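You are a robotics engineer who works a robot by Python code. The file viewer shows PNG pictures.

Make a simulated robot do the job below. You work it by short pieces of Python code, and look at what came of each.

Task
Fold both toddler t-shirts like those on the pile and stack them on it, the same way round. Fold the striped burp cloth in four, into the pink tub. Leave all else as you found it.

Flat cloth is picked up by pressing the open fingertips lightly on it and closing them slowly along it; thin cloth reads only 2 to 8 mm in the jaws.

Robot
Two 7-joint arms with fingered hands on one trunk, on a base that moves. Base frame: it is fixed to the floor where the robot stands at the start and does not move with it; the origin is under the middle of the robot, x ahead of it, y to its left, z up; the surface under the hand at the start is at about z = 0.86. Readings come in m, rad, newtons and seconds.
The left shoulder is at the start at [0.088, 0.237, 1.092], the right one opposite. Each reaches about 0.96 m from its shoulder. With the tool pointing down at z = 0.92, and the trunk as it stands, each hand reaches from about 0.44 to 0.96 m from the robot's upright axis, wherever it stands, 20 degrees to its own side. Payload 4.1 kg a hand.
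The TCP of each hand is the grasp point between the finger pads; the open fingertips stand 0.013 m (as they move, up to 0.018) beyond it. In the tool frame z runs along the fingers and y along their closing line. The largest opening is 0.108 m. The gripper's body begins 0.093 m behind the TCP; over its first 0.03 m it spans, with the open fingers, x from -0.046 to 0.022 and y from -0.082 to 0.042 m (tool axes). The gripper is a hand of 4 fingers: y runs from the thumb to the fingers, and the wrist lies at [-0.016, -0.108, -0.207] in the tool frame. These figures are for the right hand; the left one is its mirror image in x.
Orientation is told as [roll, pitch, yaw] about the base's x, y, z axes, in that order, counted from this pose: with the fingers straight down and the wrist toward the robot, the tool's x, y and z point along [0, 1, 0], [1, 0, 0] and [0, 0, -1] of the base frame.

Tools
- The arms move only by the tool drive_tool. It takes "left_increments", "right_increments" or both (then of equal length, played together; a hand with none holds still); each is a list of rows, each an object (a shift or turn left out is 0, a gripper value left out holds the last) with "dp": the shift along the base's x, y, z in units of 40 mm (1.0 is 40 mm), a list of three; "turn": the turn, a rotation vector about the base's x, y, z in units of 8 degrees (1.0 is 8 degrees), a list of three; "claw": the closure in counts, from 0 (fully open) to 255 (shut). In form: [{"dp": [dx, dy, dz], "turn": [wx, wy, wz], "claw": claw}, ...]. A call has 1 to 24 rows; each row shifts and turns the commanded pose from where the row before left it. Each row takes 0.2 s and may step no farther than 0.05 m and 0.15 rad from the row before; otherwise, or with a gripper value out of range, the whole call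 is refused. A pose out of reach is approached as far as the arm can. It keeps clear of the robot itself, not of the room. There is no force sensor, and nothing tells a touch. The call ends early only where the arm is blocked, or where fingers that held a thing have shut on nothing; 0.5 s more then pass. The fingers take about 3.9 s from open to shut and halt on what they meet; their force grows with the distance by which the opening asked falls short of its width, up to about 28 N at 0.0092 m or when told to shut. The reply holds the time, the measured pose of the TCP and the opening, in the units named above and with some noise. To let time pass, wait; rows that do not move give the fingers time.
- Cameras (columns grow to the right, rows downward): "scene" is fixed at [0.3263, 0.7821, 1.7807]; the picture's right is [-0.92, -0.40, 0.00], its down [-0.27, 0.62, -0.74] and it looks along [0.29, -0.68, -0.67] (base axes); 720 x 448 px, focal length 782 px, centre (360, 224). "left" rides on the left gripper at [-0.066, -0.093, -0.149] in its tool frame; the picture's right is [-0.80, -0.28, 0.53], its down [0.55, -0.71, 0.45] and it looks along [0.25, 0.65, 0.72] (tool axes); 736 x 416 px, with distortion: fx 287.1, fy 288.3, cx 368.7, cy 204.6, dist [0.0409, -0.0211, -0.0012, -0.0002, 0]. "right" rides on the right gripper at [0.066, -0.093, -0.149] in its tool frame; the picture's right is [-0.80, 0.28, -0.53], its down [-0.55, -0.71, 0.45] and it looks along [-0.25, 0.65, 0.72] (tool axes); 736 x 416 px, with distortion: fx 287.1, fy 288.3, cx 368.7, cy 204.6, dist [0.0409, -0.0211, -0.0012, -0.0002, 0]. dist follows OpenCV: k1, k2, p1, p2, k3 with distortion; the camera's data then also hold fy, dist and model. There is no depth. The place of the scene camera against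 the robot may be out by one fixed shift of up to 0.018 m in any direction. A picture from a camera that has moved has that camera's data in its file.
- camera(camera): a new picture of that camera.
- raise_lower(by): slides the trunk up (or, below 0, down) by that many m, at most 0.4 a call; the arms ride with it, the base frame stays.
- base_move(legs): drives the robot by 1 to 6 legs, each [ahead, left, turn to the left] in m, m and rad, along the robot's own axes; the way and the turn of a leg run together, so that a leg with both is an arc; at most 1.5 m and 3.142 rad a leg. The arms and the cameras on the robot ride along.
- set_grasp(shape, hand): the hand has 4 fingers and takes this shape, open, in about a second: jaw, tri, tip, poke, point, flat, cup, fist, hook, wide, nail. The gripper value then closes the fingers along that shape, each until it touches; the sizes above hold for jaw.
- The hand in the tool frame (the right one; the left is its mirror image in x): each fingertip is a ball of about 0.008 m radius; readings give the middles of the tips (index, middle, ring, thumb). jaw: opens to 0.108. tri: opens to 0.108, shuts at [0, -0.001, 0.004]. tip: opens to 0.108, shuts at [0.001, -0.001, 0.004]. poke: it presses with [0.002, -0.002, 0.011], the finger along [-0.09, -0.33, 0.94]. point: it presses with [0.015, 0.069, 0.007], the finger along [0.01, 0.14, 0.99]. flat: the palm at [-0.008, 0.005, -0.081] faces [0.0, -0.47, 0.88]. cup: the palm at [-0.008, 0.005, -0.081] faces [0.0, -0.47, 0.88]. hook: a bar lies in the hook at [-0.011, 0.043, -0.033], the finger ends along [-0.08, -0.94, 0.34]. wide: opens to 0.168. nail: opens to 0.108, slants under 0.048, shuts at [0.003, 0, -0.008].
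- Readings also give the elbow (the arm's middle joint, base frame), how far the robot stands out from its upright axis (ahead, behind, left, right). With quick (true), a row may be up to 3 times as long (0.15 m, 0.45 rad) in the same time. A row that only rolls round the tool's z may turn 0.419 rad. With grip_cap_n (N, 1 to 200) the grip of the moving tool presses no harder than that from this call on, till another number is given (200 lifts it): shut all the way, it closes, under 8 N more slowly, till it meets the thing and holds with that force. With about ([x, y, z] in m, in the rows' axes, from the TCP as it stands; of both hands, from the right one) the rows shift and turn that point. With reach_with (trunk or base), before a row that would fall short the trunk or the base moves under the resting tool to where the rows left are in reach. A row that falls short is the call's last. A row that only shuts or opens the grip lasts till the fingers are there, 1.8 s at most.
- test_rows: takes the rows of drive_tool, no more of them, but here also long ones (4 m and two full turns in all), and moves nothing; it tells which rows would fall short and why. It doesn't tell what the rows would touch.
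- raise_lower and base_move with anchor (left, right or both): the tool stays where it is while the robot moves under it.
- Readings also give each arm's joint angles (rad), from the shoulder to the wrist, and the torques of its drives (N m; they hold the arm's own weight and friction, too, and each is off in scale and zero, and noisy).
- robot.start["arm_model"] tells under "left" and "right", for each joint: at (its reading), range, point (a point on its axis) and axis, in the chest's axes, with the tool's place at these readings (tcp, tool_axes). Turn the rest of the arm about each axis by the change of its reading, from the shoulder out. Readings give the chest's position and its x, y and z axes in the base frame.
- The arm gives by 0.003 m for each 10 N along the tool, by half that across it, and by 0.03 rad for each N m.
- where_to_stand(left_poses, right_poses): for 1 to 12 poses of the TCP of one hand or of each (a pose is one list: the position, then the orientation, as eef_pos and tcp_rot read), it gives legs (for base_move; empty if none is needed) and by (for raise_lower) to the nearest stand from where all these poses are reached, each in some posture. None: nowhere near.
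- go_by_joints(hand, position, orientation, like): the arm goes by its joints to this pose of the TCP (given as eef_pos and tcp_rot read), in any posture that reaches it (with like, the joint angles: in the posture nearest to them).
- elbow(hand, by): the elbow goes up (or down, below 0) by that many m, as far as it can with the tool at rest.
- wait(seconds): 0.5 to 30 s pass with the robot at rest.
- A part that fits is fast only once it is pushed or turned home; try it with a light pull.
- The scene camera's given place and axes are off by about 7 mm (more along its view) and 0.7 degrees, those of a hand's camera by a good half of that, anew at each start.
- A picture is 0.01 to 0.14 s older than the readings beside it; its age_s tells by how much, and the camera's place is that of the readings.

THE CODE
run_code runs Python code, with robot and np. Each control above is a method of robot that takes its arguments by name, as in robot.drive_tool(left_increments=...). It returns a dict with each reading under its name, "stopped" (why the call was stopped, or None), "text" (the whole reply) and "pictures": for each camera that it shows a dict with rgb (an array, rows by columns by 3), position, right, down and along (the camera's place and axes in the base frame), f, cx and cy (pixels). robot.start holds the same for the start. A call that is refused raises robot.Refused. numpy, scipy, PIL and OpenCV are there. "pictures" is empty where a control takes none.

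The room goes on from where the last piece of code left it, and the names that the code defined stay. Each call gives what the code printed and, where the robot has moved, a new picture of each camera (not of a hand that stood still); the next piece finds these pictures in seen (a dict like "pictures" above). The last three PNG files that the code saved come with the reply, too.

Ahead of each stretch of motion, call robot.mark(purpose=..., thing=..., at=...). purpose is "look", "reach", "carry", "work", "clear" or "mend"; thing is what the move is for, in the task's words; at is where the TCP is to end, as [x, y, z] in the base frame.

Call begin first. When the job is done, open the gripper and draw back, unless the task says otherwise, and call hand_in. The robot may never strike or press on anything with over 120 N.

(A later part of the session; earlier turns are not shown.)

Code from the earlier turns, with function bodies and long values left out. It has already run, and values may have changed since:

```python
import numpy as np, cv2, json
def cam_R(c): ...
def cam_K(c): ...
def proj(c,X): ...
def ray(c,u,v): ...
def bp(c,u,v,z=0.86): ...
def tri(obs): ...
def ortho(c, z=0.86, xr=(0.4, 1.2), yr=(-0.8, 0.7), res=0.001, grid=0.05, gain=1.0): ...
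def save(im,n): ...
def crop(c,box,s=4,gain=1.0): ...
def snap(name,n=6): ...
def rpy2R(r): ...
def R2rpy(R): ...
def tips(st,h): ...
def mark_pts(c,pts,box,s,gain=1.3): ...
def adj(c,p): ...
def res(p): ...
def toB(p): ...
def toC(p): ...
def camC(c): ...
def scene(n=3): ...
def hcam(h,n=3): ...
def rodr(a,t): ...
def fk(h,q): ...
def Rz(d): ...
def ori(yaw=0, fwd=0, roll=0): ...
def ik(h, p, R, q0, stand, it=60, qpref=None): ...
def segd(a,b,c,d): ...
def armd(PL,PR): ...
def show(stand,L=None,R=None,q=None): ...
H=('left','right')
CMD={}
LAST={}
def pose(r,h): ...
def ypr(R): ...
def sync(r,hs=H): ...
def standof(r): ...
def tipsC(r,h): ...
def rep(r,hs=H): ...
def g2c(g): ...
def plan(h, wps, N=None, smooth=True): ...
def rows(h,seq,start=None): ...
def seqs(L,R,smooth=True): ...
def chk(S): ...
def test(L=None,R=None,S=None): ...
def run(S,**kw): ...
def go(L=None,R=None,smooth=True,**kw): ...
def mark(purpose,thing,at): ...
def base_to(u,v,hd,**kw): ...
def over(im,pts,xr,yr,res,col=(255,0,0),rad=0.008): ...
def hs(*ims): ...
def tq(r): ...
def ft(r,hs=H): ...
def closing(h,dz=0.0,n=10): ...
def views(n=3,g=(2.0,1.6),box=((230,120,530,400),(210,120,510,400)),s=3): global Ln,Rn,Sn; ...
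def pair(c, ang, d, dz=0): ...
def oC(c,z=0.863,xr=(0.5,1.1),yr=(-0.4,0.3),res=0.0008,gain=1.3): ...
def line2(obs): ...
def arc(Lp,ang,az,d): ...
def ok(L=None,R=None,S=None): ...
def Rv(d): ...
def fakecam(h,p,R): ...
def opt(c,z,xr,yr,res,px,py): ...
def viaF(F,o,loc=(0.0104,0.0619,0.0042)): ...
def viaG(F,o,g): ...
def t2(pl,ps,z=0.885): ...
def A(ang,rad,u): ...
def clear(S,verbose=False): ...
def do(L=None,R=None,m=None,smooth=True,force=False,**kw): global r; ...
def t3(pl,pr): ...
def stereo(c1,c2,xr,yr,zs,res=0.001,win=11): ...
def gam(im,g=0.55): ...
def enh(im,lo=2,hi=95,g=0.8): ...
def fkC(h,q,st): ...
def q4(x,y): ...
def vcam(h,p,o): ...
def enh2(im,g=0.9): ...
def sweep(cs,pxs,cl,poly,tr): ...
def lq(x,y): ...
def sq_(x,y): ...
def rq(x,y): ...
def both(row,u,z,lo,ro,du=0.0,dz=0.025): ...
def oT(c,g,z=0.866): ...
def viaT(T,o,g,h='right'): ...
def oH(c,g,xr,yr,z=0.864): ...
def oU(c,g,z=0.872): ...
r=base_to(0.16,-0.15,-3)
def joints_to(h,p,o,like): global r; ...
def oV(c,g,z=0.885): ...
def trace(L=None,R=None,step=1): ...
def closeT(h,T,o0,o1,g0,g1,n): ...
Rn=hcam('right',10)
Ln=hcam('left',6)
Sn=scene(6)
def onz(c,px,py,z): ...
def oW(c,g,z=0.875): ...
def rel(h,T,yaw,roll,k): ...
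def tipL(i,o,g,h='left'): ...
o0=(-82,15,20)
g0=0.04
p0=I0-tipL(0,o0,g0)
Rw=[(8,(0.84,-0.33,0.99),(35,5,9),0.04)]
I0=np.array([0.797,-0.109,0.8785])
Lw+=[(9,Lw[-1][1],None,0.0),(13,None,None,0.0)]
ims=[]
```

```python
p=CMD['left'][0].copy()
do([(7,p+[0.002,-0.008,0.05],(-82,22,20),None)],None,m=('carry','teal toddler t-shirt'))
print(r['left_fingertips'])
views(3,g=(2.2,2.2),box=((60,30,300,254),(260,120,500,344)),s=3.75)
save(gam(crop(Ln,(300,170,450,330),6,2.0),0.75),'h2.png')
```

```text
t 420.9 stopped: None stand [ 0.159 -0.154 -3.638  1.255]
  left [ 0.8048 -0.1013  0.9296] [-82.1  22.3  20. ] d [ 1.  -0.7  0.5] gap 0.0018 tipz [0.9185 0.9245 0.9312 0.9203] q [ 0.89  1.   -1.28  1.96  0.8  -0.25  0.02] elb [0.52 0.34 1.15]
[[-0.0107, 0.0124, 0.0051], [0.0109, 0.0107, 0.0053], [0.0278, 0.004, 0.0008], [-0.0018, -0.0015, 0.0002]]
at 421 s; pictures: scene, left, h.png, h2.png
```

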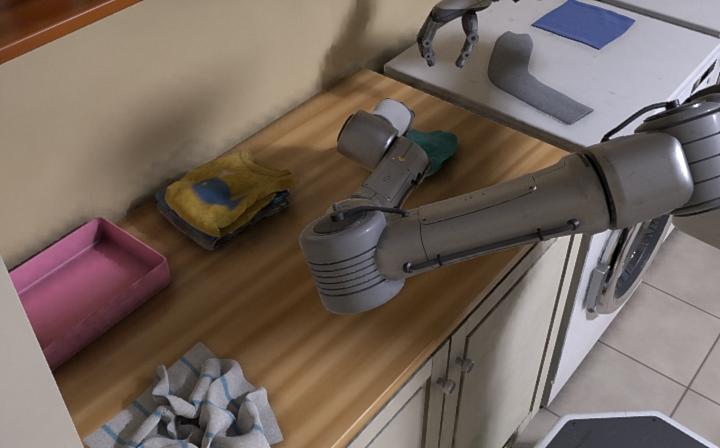

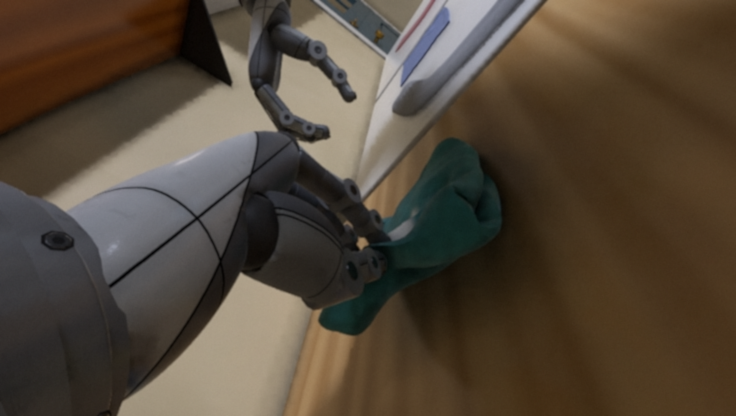

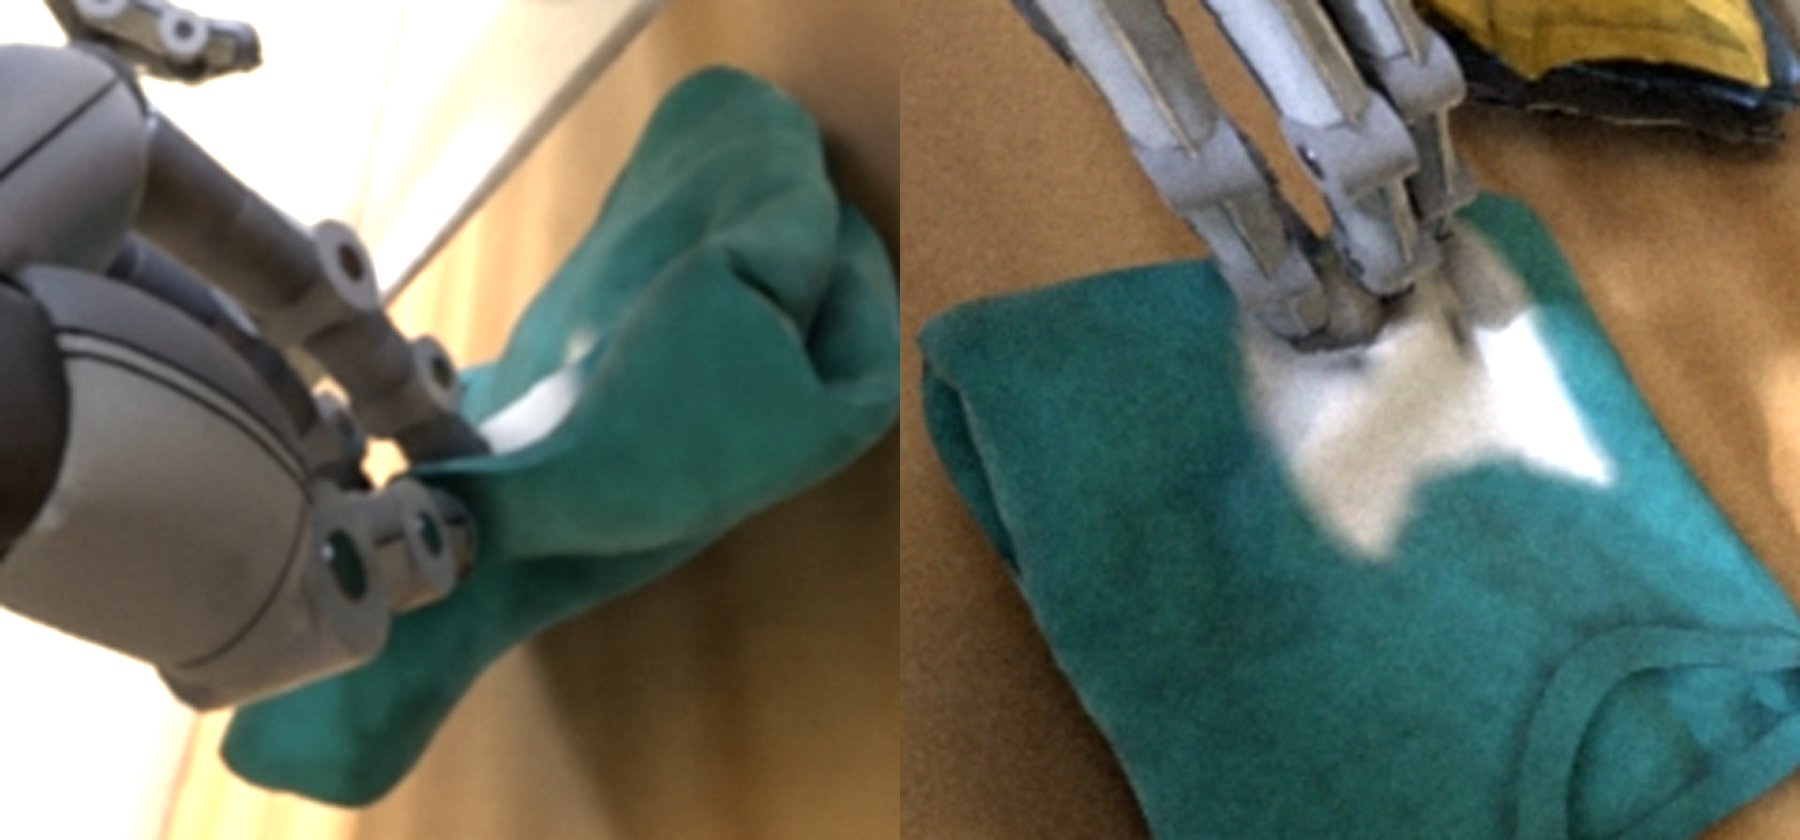

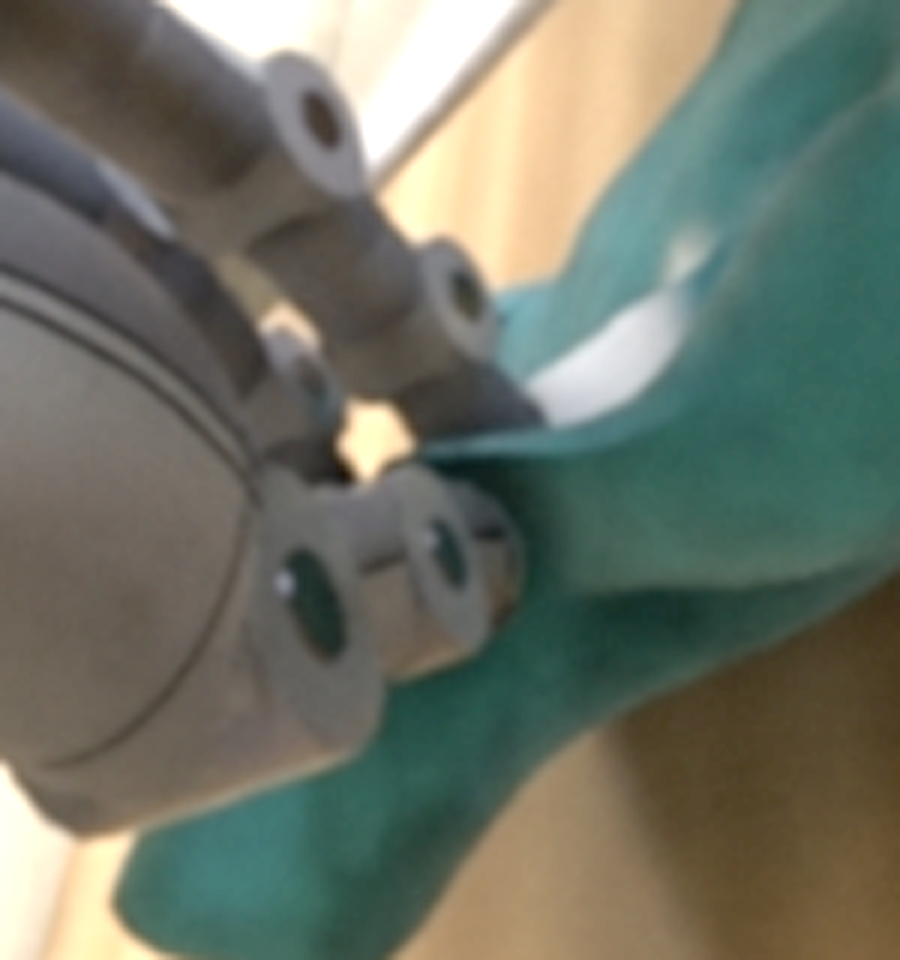

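```python
Lprev=Ln
Lw=[(6,(0.815,-0.125,1.0),(-84,20,20),None),(12,(0.84,-0.135,1.075),(-88,20,20),None)]
trace(Lw,None,3)
do(Lw,None,m=('carry','teal toddler t-shirt'))
print(r['left_fingertips'])
views(3,g=(2.2,2.2),box=((30,0,330,280),(300,110,600,390)),s=3)
save(hs(gam(crop(Lprev,(300,170,450,330),6,2.0),0.75),gam(crop(Ln,(300,170,450,330),6,2.0),0.75)),'h2.png')
```

```text
0  l [ 0.94  1.01 -1.32  1.94  0.85 -0.24  0.01] el [0.53 0.33 1.17] e 0.000 0.23
3  l [ 1.05  1.03 -1.35  1.97  0.93 -0.27  0.02] el [0.54 0.32 1.2 ] e 0.000 0.21
6  l [ 1.19  1.04 -1.41  1.97  1.07 -0.27 -0.03] el [0.56 0.31 1.24] e 0.000 0.21
9  l [ 1.37  1.06 -1.51  1.95  1.37 -0.23 -0.21] el [0.57 0.3  1.29] e 0.000 0.21
11  l [ 1.43  1.06 -1.48  1.91  1.66 -0.28 -0.45] el [0.57 0.3  1.31] e 0.000 0.21
every row is in reach
t 424.9 stopped: None stand [ 0.159 -0.154 -3.638  1.254]
  left [ 0.8406 -0.1357  1.0757] [-88.2  20.2  19.9] d [ 0.6 -0.7  0.7] gap 0.0017 tipz [1.0641 1.0711 1.0772 1.0664] q [ 1.49  1.07 -1.56  1.95  1.61 -0.22 -0.36] elb [0.58 0.3  1.32]
[[-0.0107, 0.0124, 0.0051], [0.0112, 0.0101, 0.0041], [0.0278, 0.004, 0.0008], [-0.0029, -0.0012, -0.0001]]
at 425 s; pictures: scene, left, h.png, h2.png
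```

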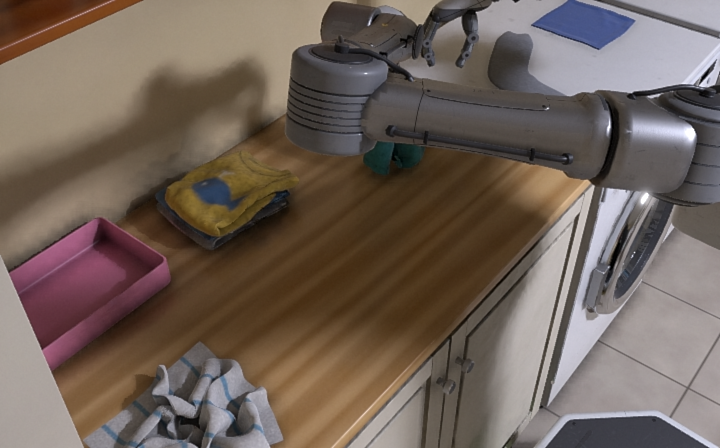

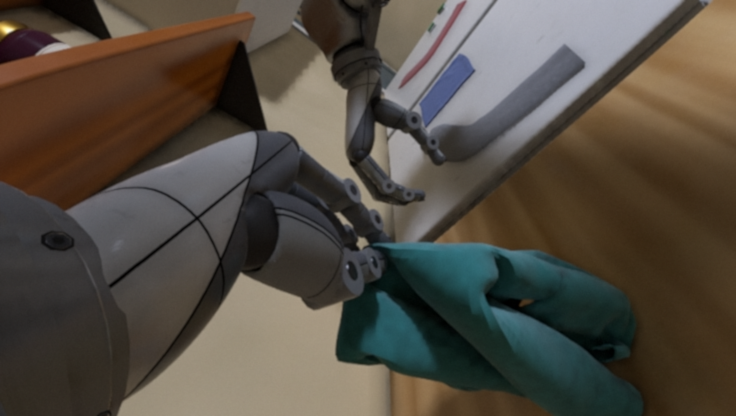

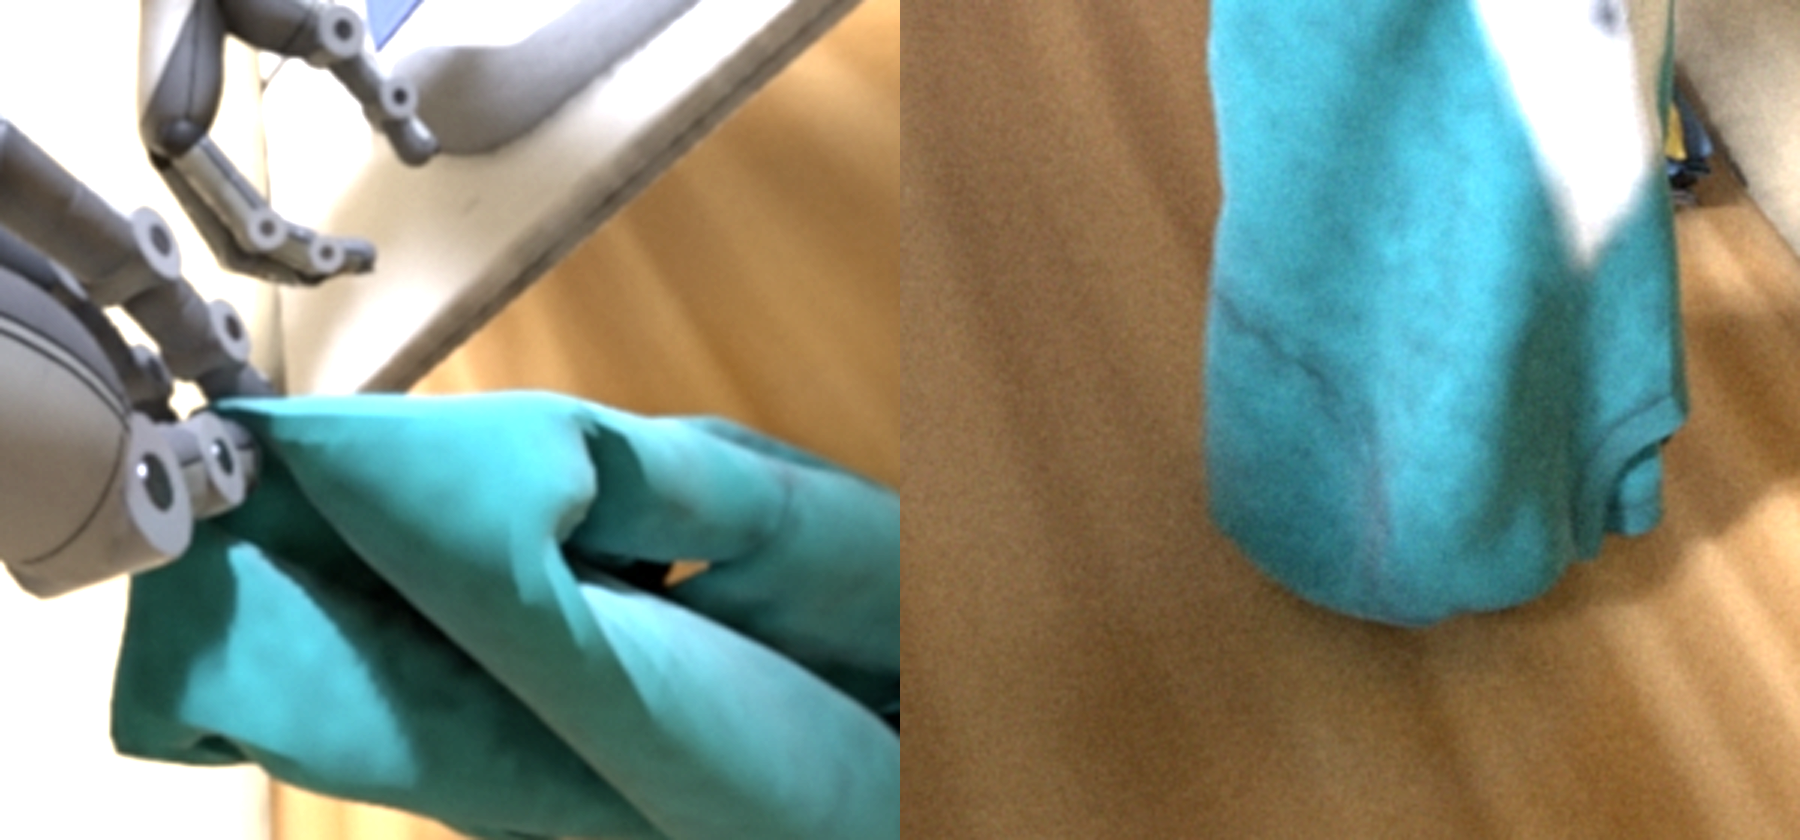

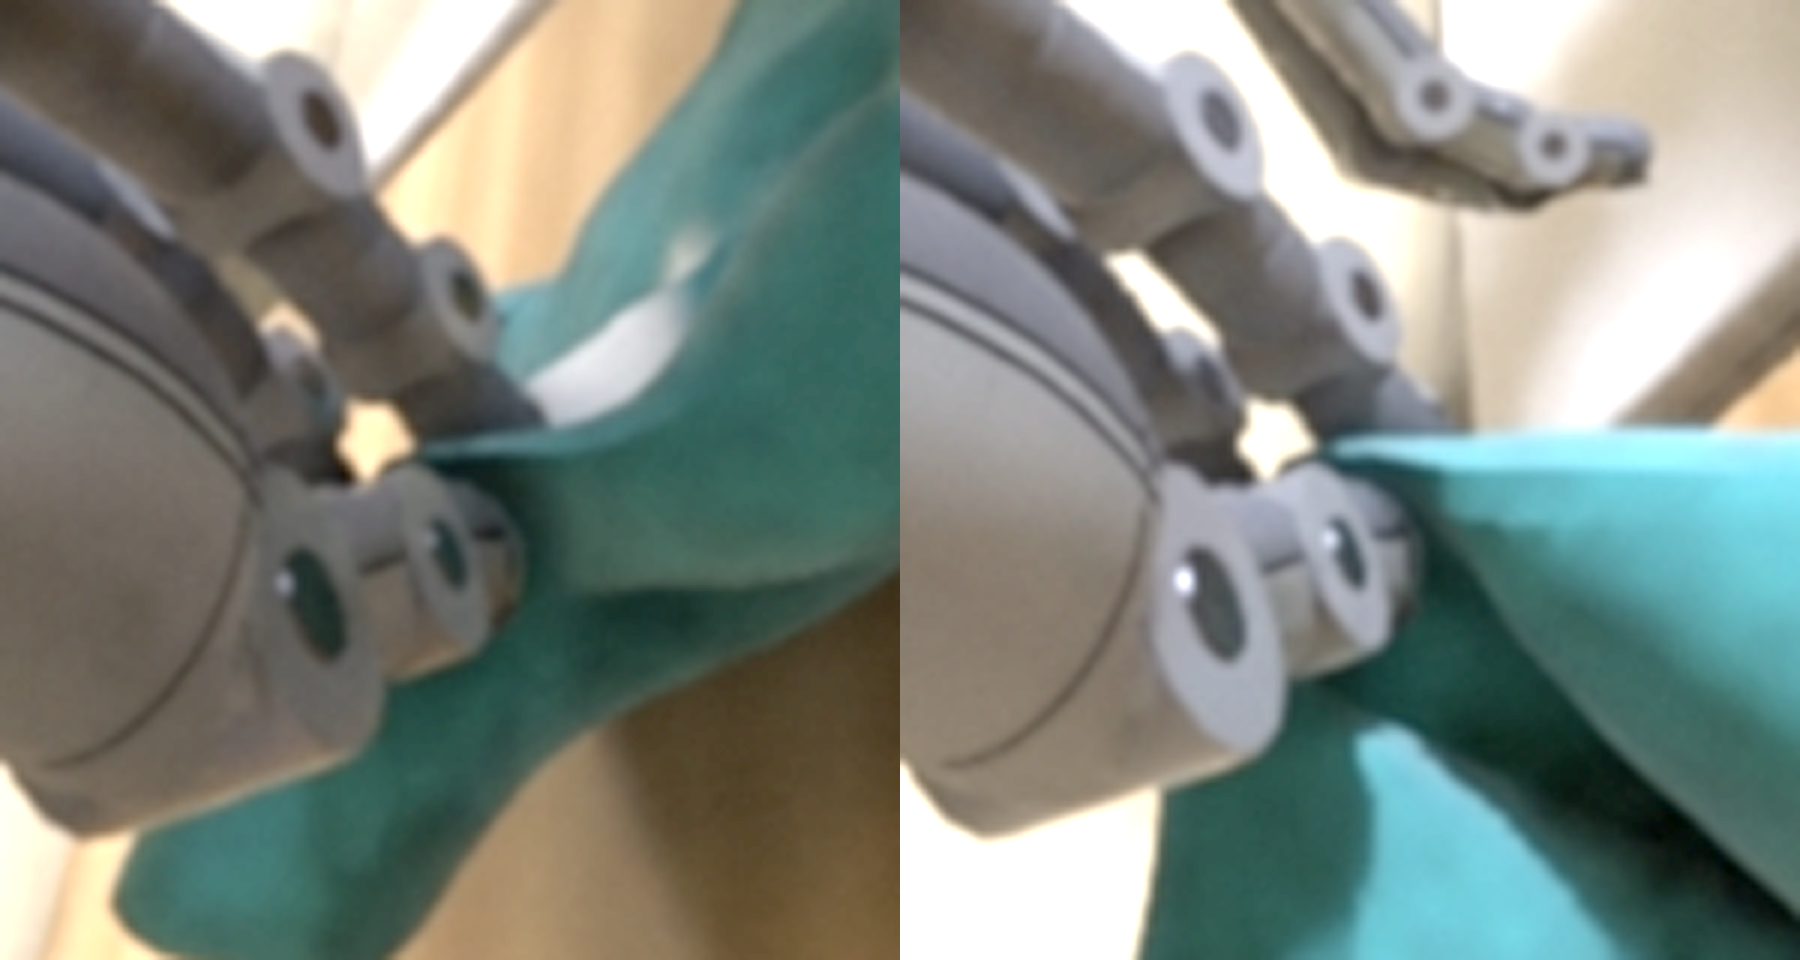

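```python
save(hs(gam(crop(Ln,(300,180,736,416),2.2,1.5),0.8),gam(crop(Rn,(0,0,400,260),2.2,1.8),0.8)),'h.png')
save(crop(Sn,(340,110,450,190),9,2.2),'s.png')
print(np.round(Ln['position'],3),np.round(Rn['position'],3))
def oS(c,g,u,vr,zr,res=0.0005):
    vs=np.arange(vr[1],vr[0],-res); zs=np.arange(zr[1],zr[0],-res); V,Z=np.meshgrid(vs,zs)
    uv=proj(c,np.stack([np.full_like(V,u),V,Z],-1)).astype(np.float32); im=cv2.remap(np.ascontiguousarray(c['rgb']),uv[...,0],uv[...,1],cv2.INTER_CUBIC)
    im=gam(np.clip(im*float(g),0,255).astype(np.uint8),0.75).copy()
    for z in np.arange(np.ceil(zr[0]/.05)*.05,zr[1],.05):
        k=int((zr[1]-z)/res); cv2.line(im,(0,k),(im.shape[1],k),(255,255,255),1); cv2.putText(im,'%.2f'%z,(0,k-2),0,0.45,(255,255,0),1)
    for v in np.arange(np.ceil(vr[0]/.05)*.05,vr[1],.05):
        k=int((vr[1]-v)/res); cv2.line(im,(k,0),(k,im.shape[0]),(255,255,255),1); cv2.putText(im,'%.2f'%v,(k-18,12),0,0.4,(0,255,255),1)
    return im
def oF(c,g,v,ur,zr,res=0.0005):
    us=np.arange(ur[0],ur[1],res); zs=np.arange(zr[1],zr[0],-res); U,Z=np.meshgrid(us,zs)
    uv=proj(c,np.stack([U,np.full_like(U,v),Z],-1)).astype(np.float32); im=cv2.remap(np.ascontiguousarray(c['rgb']),uv[...,0],uv[...,1],cv2.INTER_CUBIC)
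    im=gam(np.clip(im*float(g),0,255).astype(np.uint8),0.75).copy()
    for z in np.arange(np.ceil(zr[0]/.05)*.05,zr[1],.05):
        k=int((zr[1]-z)/res); cv2.line(im,(0,k),(im.shape[1],k),(255,255,255),1); cv2.putText(im,'%.2f'%z,(0,k-2),0,0.45,(255,255,0),1)
    for u in np.arange(np.ceil(ur[0]/.05)*.05,ur[1],.05):
        k=int((u-ur[0])/res); cv2.line(im,(k,0),(k,im.shape[0]),(255,255,255),1); cv2.putText(im,'%.2f'%u,(k-18,12),0,0.4,(0,255,255),1)
    return im
save(hs(oF(Ln,1.5,-0.12,(0.70,0.98),(0.82,1.12)),oF(Rn,1.8,-0.16,(0.70,0.98),(0.82,1.12)),oF(Sn,1.8,-0.12,(0.70,0.98),(0.82,1.12))),'h2.png')
```

```text
[ 0.724 -0.012  1.155] [ 0.731 -0.358  1.14 ]
at 425 s; pictures: h.png, s.png, h2.png
```

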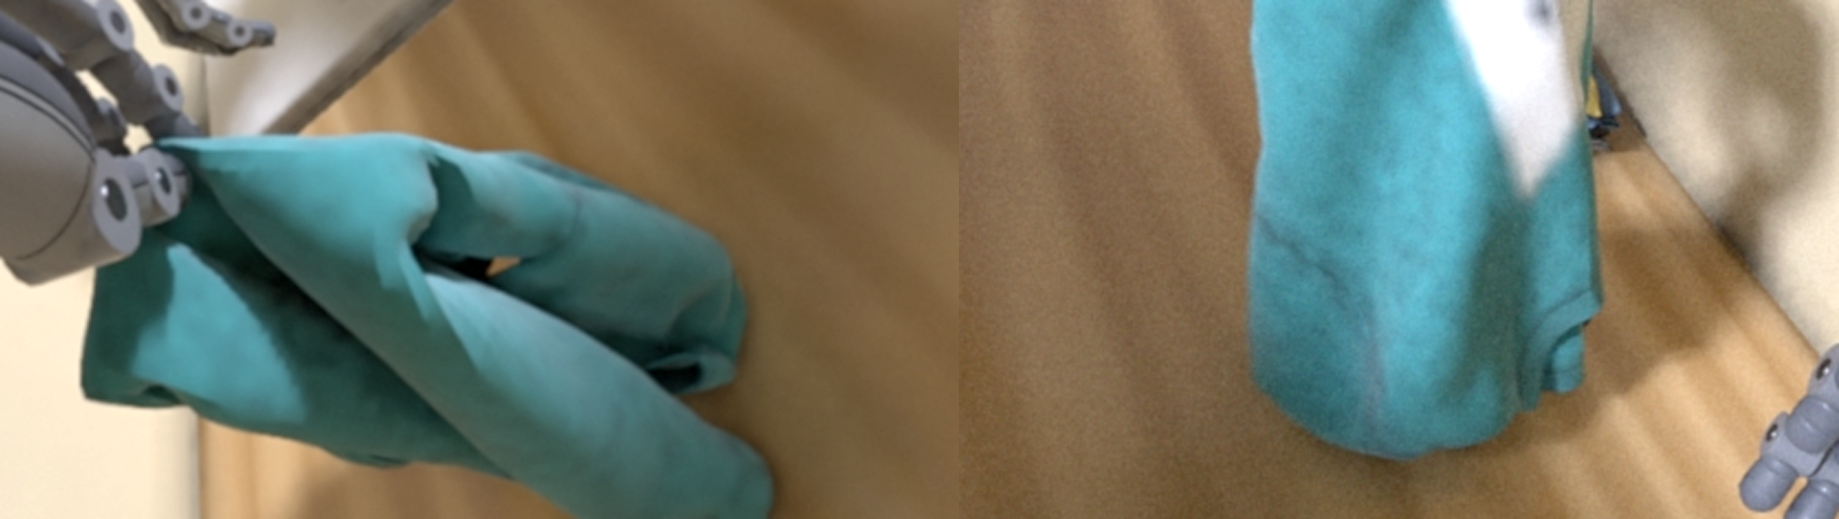

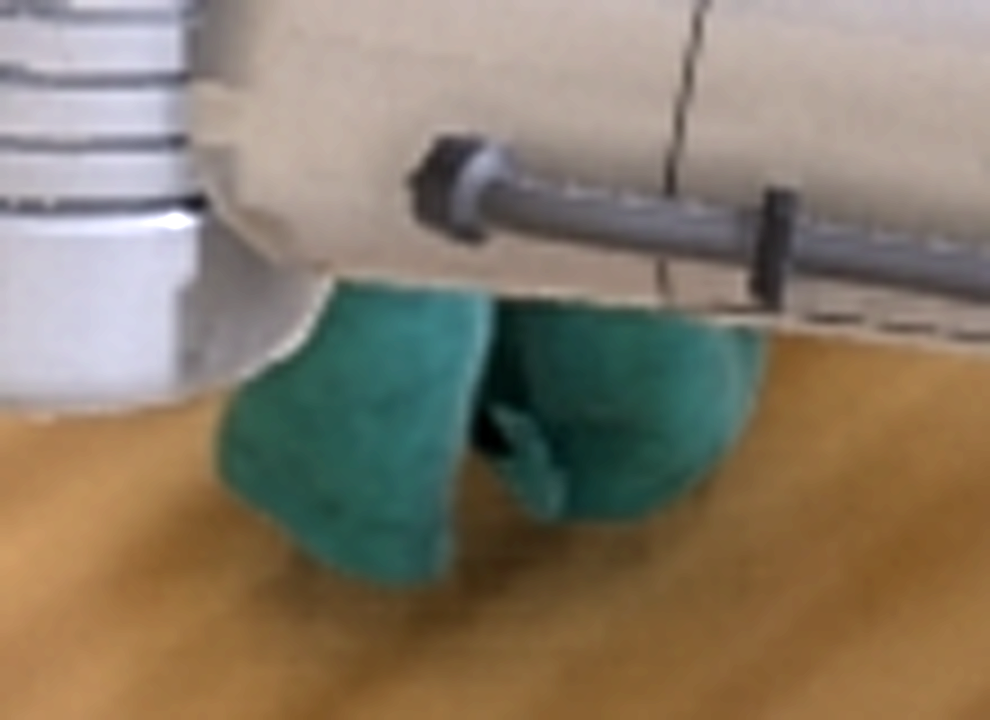

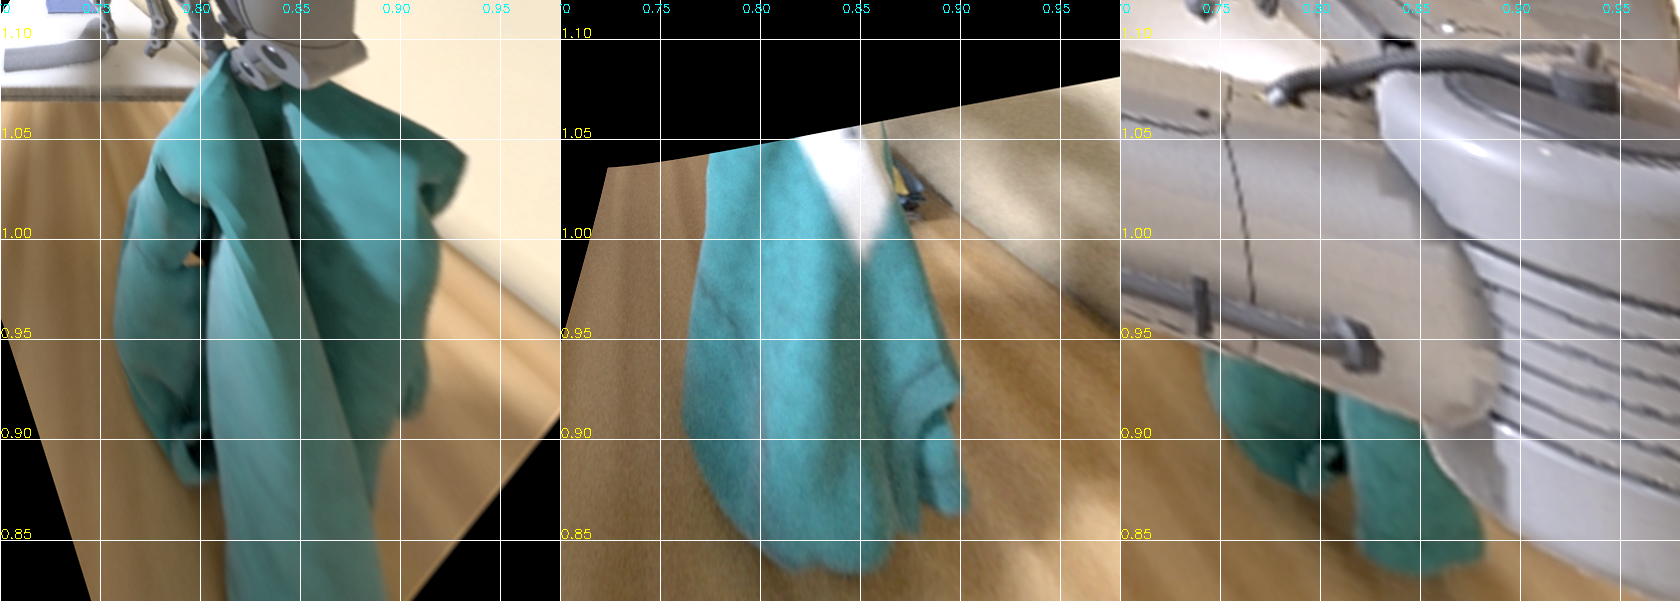

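```python
P0=tipsC(r,'left')[[0,1,3]].mean(0); print('pinch',P0.round(3))
for nm,px in [('bead top',(491,247)),('bead upper',(498,253)),('bead mid',(497,275)),('bead lower',(483,291)),('far corner',(338,360)),('far top',(345,303))]:
    d=ray(Ln,*px); t=np.arange(0.08,0.35,0.001); X=Ln['position']+t[:,None]*d; D=np.linalg.norm(X-P0,axis=1)
    print(nm,'min',D.min().round(3),X[D.argmin()].round(3))
    for dist in (0.075,0.085):
        idx=np.where(np.diff(np.sign(D-dist)))[0]; print('    ',dist,[(X[i].round(3).tolist(),proj(Rn,X[i]).round(0).tolist()) for i in idx])
save(gam(crop(Rn,(60,0,360,230),4,1.8),0.8),'h.png')
save(gam(crop(Ln,(320,200,660,416),4,1.4),0.8),'h2.png')
```

```text
pinch [ 0.841 -0.143  1.075]
bead top min 0.073 [ 0.783 -0.129  1.033]
     0.075 [([0.778, -0.118, 1.044], [117.0, -41.0]), ([0.788, -0.139, 1.023], [152.0, 19.0])]
     0.085 [([0.769, -0.101, 1.063], [85.0, -98.0]), ([0.797, -0.157, 1.004], [181.0, 67.0])]
bead upper min 0.076 [ 0.782 -0.125  1.031]
     0.075 []
     0.085 [([0.769, -0.101, 1.057], [88.0, -86.0]), ([0.793, -0.148, 1.005], [170.0, 56.0])]
bead mid min 0.076 [ 0.789 -0.117  1.027]
     0.075 []
     0.085 [([0.775, -0.094, 1.055], [97.0, -84.0]), ([0.803, -0.139, 1.0], [181.0, 57.0])]
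bead lower min 0.07 [ 0.8   -0.113  1.027]
     0.075 [([0.789, -0.098, 1.046], [129.0, -57.0]), ([0.812, -0.128, 1.008], [189.0, 37.0])]
     0.085 [([0.78, -0.086, 1.061], [104.0, -100.0]), ([0.821, -0.14, 0.993], [208.0, 67.0])]
far corner min 0.063 [ 0.871 -0.088  1.076]
     0.075 [([0.838, -0.071, 1.094], [201.0, -141.0]), ([0.903, -0.105, 1.059], [299.0, -28.0])]
     0.085 [([0.824, -0.064, 1.101], [176.0, -168.0]), ([0.916, -0.112, 1.052], [314.0, -9.0])]
far top min 0.034 [ 0.863 -0.118  1.08 ]
     0.075 [([0.814, -0.08, 1.106], [167.0, -178.0]), ([0.911, -0.155, 1.053], [337.0, 18.0])]
     0.085 [([0.806, -0.074, 1.111], [150.0, -194.0]), ([0.919, -0.161, 1.049], [347.0, 29.0])]
at 425 s; pictures: h.png, h2.png
```

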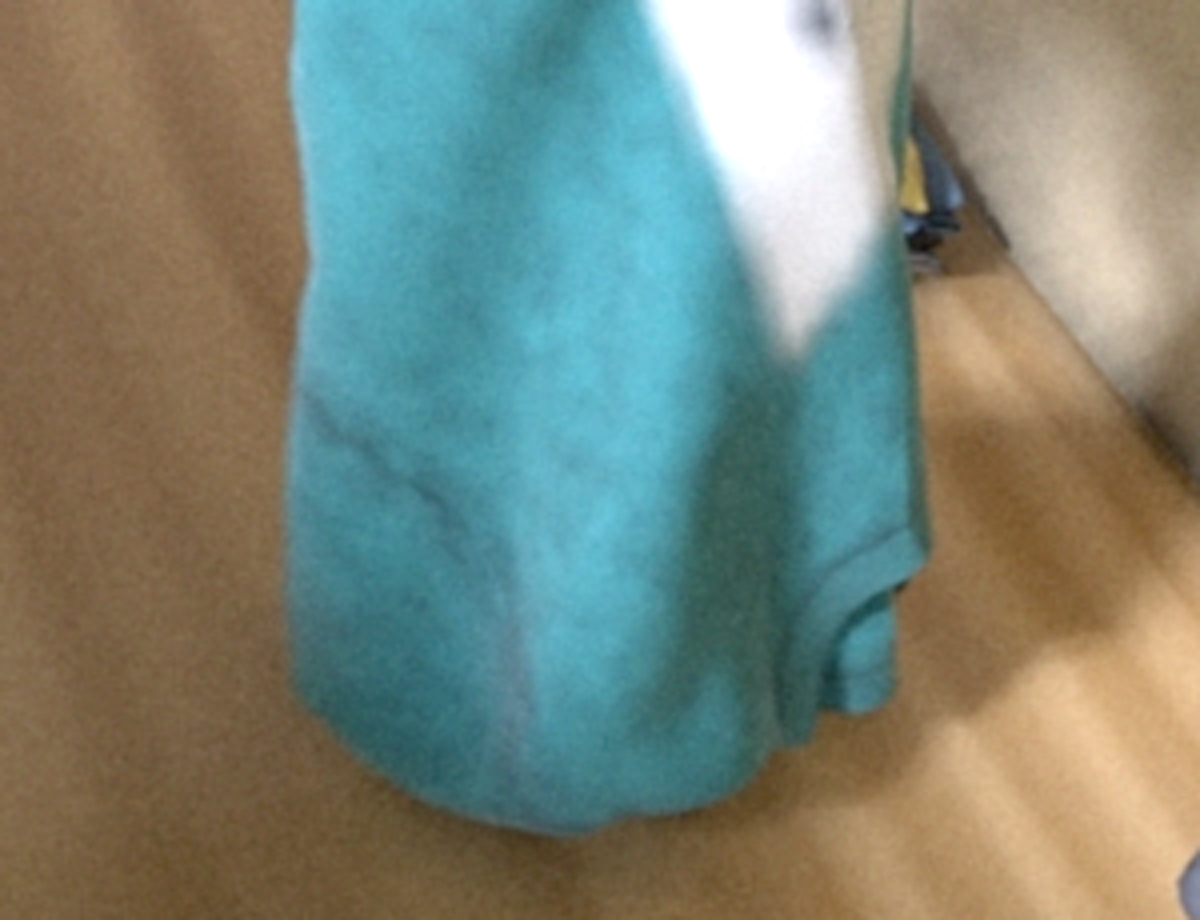

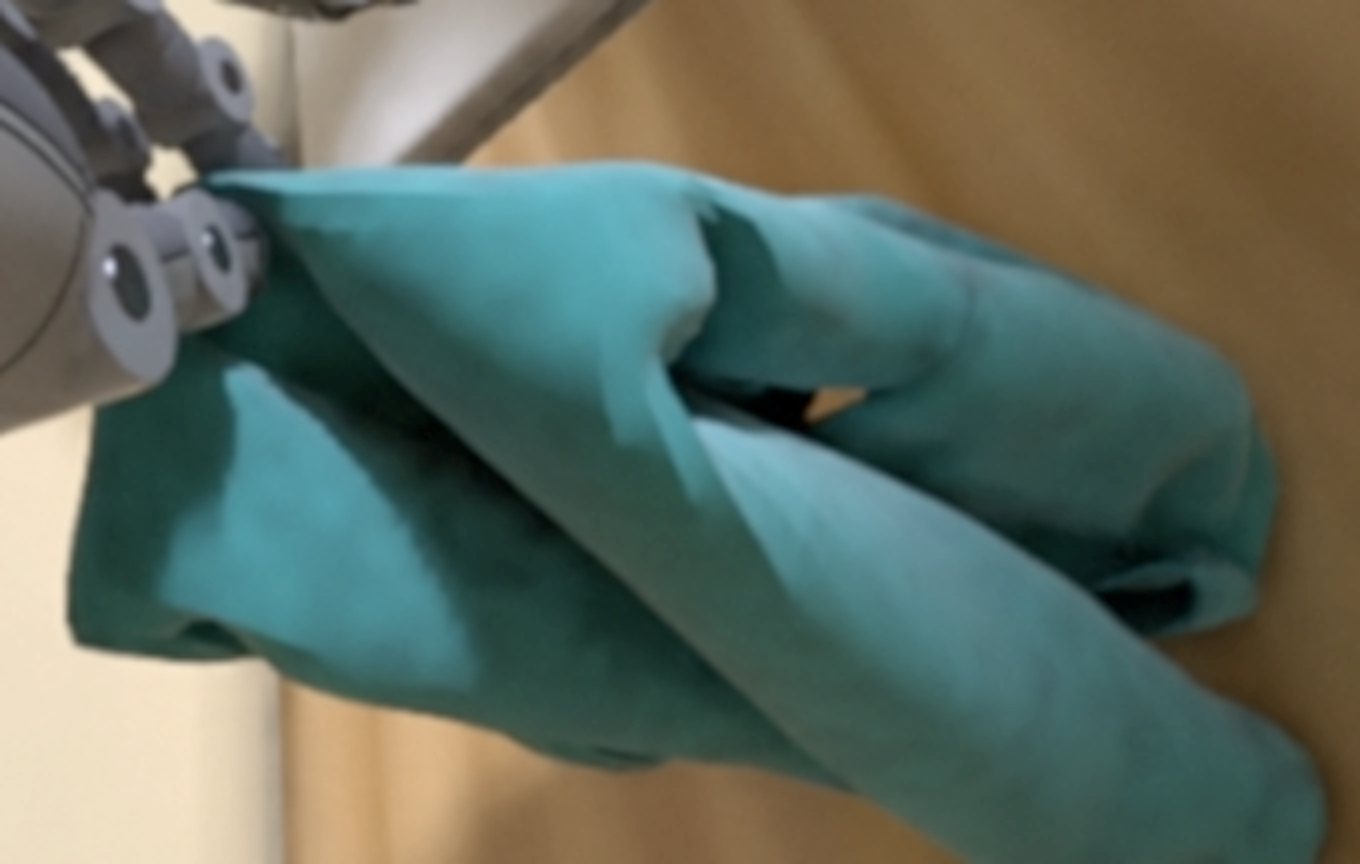

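```python
Rw=[(6,(0.745,-0.29,1.0),(50,3,-25),0.05),(12,(0.715,-0.18,1.015),(68,0,-62),0.06),(17,(0.735,-0.115,1.025),(76,0,-85),0.06)]
trace(None,Rw,2)
qq={h:np.array(LAST['r'][h+'_joint angles']) for h in H}
S=seqs(None,Rw)
for p,R_,c in S['right']: qq['right']=ik('right',p,R_,qq['right'],standof(LAST['r']),it=14)[0]
q=show(standof(LAST['r']),((0.84,-0.135,1.075),(-88,20,20)),((0.80,-0.128,1.03),(76,0,-85)),qq)
q=show(standof(LAST['r']),((0.86,-0.135,1.085),(-90,20,20)),((0.80,-0.137,1.075),(90,0,-65)),q)
stand=(0.185,0.06,-4,1.255)
for pl,ol,pr,orr in [((0.93,0.0,1.11),(-96,22,20),(0.87,0.0,1.10),(84,0,-65)),((0.975,0.07,1.10),(-96,25,20),(0.915,0.07,1.09),(84,0,-65)),((0.98,0.15,1.03),(-96,30,20),(0.92,0.15,1.025),(84,-15,-65)),((0.985,0.225,0.955),(-96,38,20),(0.925,0.215,0.95),(84,-35,-65))]:
    q=show(stand,(pl,ol),(pr,orr),q)
```

```text
0  r [ 0.95  0.93 -0.97  1.91  1.05 -0.93  0.46] el [ 0.49 -0.66  1.16] e 0.000 0.21
2  r [ 0.93  0.95 -1.03  2.09  0.8  -1.03  0.53] el [ 0.48 -0.67  1.15] e 0.000 0.21
4  r [ 0.93  0.92 -1.11  2.22  0.58 -1.16  0.55] el [ 0.48 -0.66  1.15] e 0.000 0.2
6  r [ 0.95  0.86 -1.21  2.29  0.36 -1.28  0.52] el [ 0.5  -0.64  1.13] e 0.000 0.19
8  r [ 0.96  0.75 -1.33  2.31  0.11 -1.39  0.45] el [ 0.51 -0.61  1.12] e 0.000 0.17
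10  r [ 0.99  0.63 -1.45  2.27 -0.1  -1.46  0.36] el [ 0.53 -0.56  1.1 ] e 0.000 0.15
12  r [ 1.    0.55 -1.53  2.2  -0.29 -1.46  0.28] el [ 0.54 -0.54  1.09] e 0.000 0.14
14  r [ 0.99  0.49 -1.58  2.1  -0.46 -1.42  0.24] el [ 0.54 -0.52  1.08] e 0.000 0.13
16  r [ 0.99  0.45 -1.6   1.99 -0.61 -1.34  0.21] el [ 0.54 -0.5   1.07] e 0.000 0.12
every row is in reach
  left ((0.84, -0.135, 1.075), (-88, 20, 20)) err 0.000 0.0 [ 1.29  1.04 -1.29  1.91  1.58 -0.41 -0.43] elbow [0.57 0.3  1.27] wrist [0.78 0.03 1.23]
  right ((0.8, -0.128, 1.03), (76, 0, -85)) err 0.000 0.0 [ 0.89  0.46 -1.38  1.85 -0.6  -1.08  0.11] elbow [ 0.52 -0.51  1.04] wrist [ 0.58 -0.18  1.06]
   dist [0.34 0.25 0.27 0.06]
  left ((0.86, -0.135, 1.085), (-90, 20, 20)) err 0.000 0.0 [ 1.18  0.96 -1.05  1.81  1.68 -0.6  -0.61] elbow [0.57 0.29 1.23] wrist [0.8  0.04 1.24]
  right ((0.8, -0.137, 1.075), (90, 0, -65)) err 0.000 0.0 [ 1.08  0.68 -1.31  2.07  0.05 -0.86  0.01] elbow [ 0.55 -0.57  1.14] wrist [ 0.62 -0.25  1.18]
   dist [0.34 0.24 0.28 0.06]
  left ((0.93, 0.0, 1.11), (-96, 22, 20)) err 0.000 0.0 [ 1.21  0.68 -0.86  1.49  1.75 -0.82 -0.82] elbow [0.64 0.41 1.2 ] wrist [0.89 0.18 1.25]
  right ((0.87, 0.0, 1.1), (84, 0, -65)) err 0.000 0.0 [ 1.07  0.8  -1.23  2.05  0.14 -0.81 -0.02] elbow [ 0.55 -0.4   1.16] wrist [ 0.68 -0.09  1.2 ]
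   dist [0.35 0.24 0.28 0.06]
  left ((0.975, 0.07, 1.1), (-96, 25, 20)) err 0.000 0.0 [ 1.12  0.64 -0.62  1.27  1.83 -1.03 -1.09] elbow [0.64 0.41 1.17] wrist [0.94 0.26 1.24]
  right ((0.915, 0.07, 1.09), (84, 0, -65)) err 0.000 0.0 [ 1.13  0.59 -1.23  1.81  0.15 -0.8  -0.06] elbow [ 0.59 -0.33  1.15] wrist [ 0.72 -0.02  1.19]
   dist [0.35 0.24 0.28 0.06]
  left ((0.98, 0.15, 1.03), (-96, 30, 20)) err 0.000 0.0 [ 0.96  0.62 -0.41  1.14  1.88 -1.16 -1.35] elbow [0.61 0.43 1.12] wrist [0.94 0.35 1.15]
  right ((0.92, 0.15, 1.025), (84, -15, -65)) err 0.000 0.0 [ 1.21  0.33 -1.36  1.58  0.22 -0.94 -0.2 ] elbow [ 0.61 -0.23  1.14] wrist [0.73 0.09 1.15]
   dist [0.3  0.24 0.28 0.06]
  left ((0.985, 0.225, 0.955), (-96, 38, 20)) err 0.000 0.0 [ 0.94  0.53 -0.12  0.7   1.87 -1.42 -1.72] elbow [0.61 0.4  1.1 ] wrist [0.95 0.44 1.05]
  right ((0.925, 0.215, 0.95), (84, -35, -65)) err 0.000 0.0 [ 1.29  0.03 -1.51  1.18  0.37 -1.02 -0.41] elbow [ 0.61 -0.11  1.14] wrist [0.74 0.2  1.1 ]
   dist [0.21 0.21 0.27 0.06]
at 427 s; pictures: scene
```

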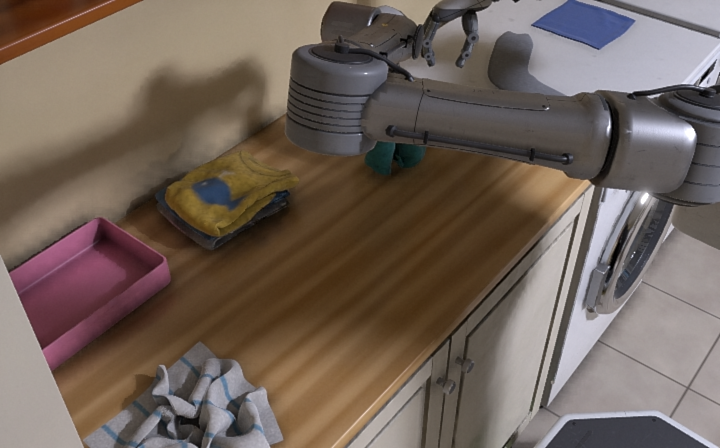

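```python
do(None,Rw,m=('reach','teal toddler t-shirt'))
views(4)
save(hs(gam(crop(Ln,(320,130,680,416),2.6,1.4),0.8),gam(crop(Rn,(60,60,420,346),2.6,1.8),0.8)),'h.png')
print(np.round(tipsC(r,'right'),3))
```

```text
t 431.4 stopped: None stand [ 0.159 -0.154 -3.638  1.254]
  right [ 0.7356 -0.1161  1.0247] [ 76.1  -0.1 -85.1] d [ 0.6 -1.1 -0.3] gap 0.059 tipz [1.0071 1.025  1.0446 1.0204] q [ 1.06  0.48 -1.69  2.03 -0.6  -1.4   0.28] elb [ 0.56 -0.5   1.09]
[[ 0.748 -0.08   1.015]
 [ 0.749 -0.082  1.033]
 [ 0.747 -0.08   1.053]
 [ 0.73  -0.153  1.028]]
at 431 s; pictures: scene, right, h.png
```

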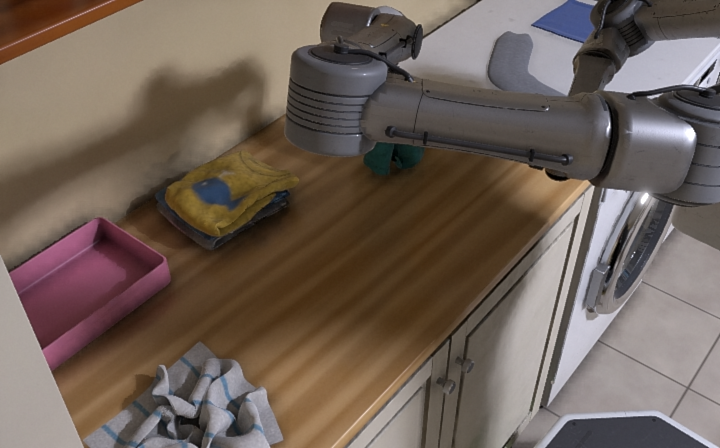

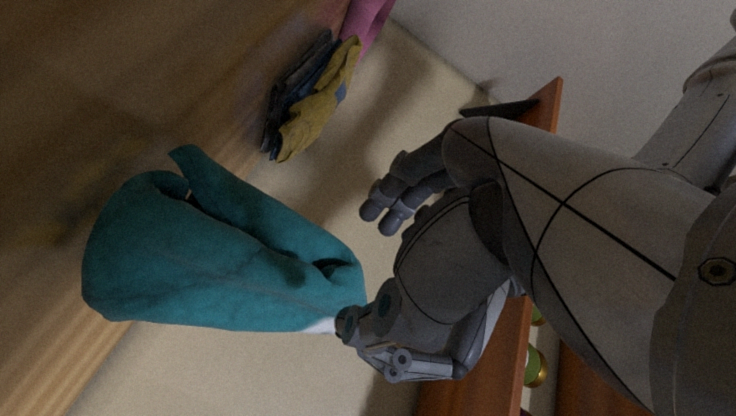

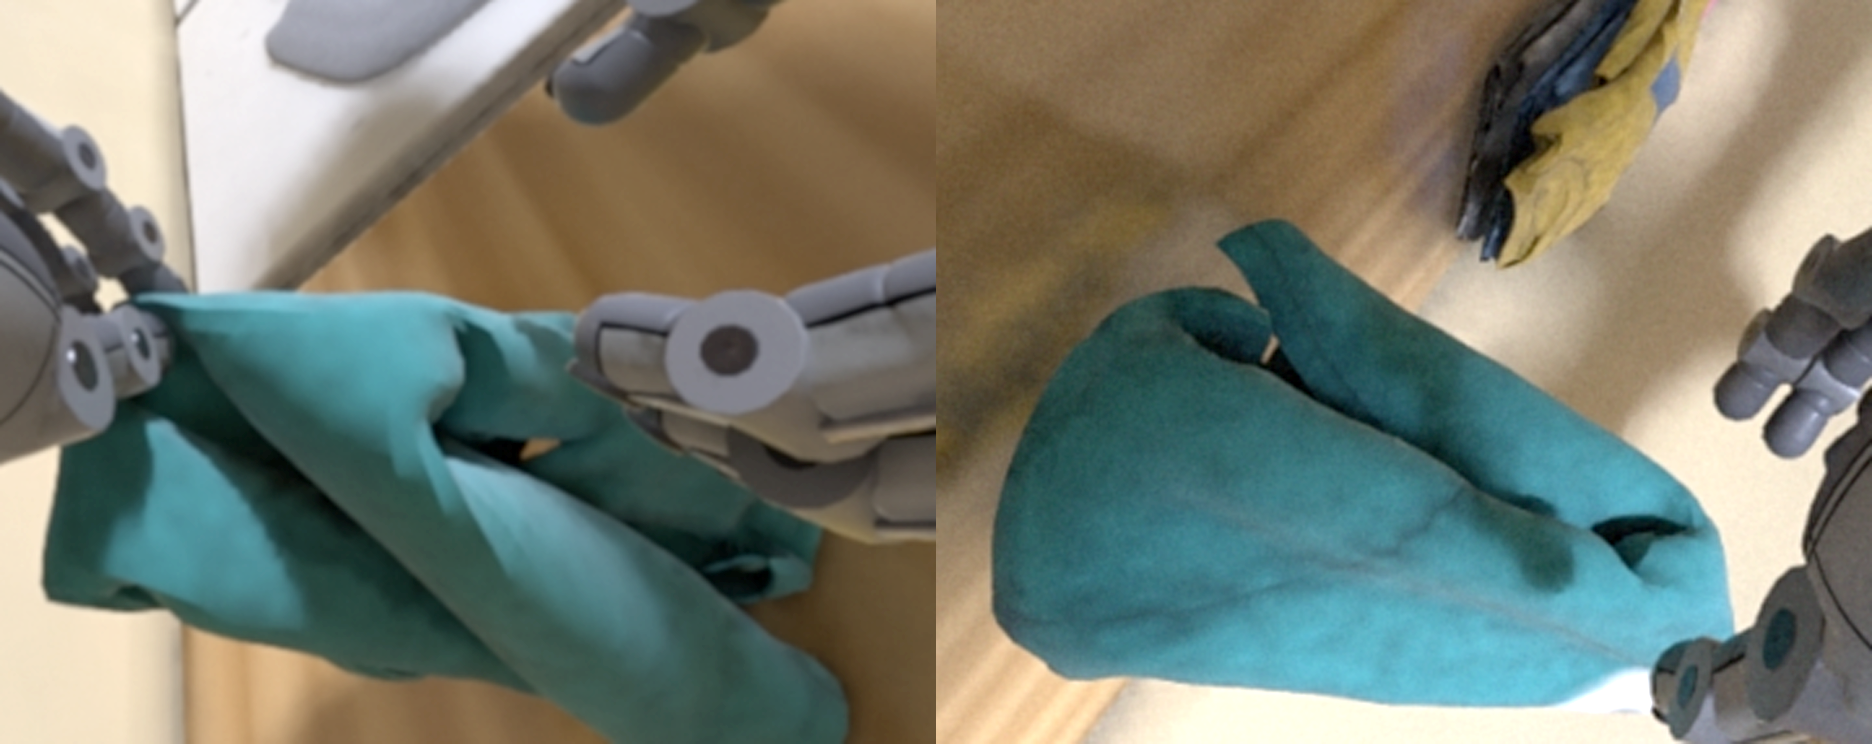

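```python
print(np.round(Ln['position'],3),np.round(Rn['position'],3))
save(hs(oS(Rn,1.8,0.79,(-0.26,-0.02),(0.84,1.12),0.00035),oS(Ln,1.4,0.79,(-0.26,-0.02),(0.84,1.12),0.00035)),'h.png')
for a,b in [((497,268),(353,264)),((486,293),(345,258)),((497,255),(340,280)),((630,355),(170,172)),((600,352),(195,198))]:
    X,e=tri([(Ln,*a),(Rn,*b)]); print(a,b,X.round(3),e)
save(hs(enh2(crop(Rn,(70,130,380,340),5,1.8))),'h2.png')
```

```text
[ 0.725 -0.011  1.155] [ 0.565 -0.169  0.974]
(497, 268) (353, 264) [ 0.784 -0.111  1.032] [array([4.6, 5.1]), array([0.9, 4. ])]
(486, 293) (345, 258) [ 0.798 -0.106  1.027] [array([4.4, 5. ]), array([0.7, 3.8])]
(497, 255) (340, 280) [ 0.785 -0.125  1.027] [array([1.6, 1.9]), array([0.4, 1.7])]
(630, 355) (170, 172) [ 0.792 -0.114  0.884] [array([3.6, 2.5]), array([-0.3,  3.1])]
(600, 352) (195, 198) [ 0.804 -0.117  0.903] [array([-0.2, -0.1]), array([ 0. , -0.1])]
at 431 s; pictures: h.png, h2.png
```

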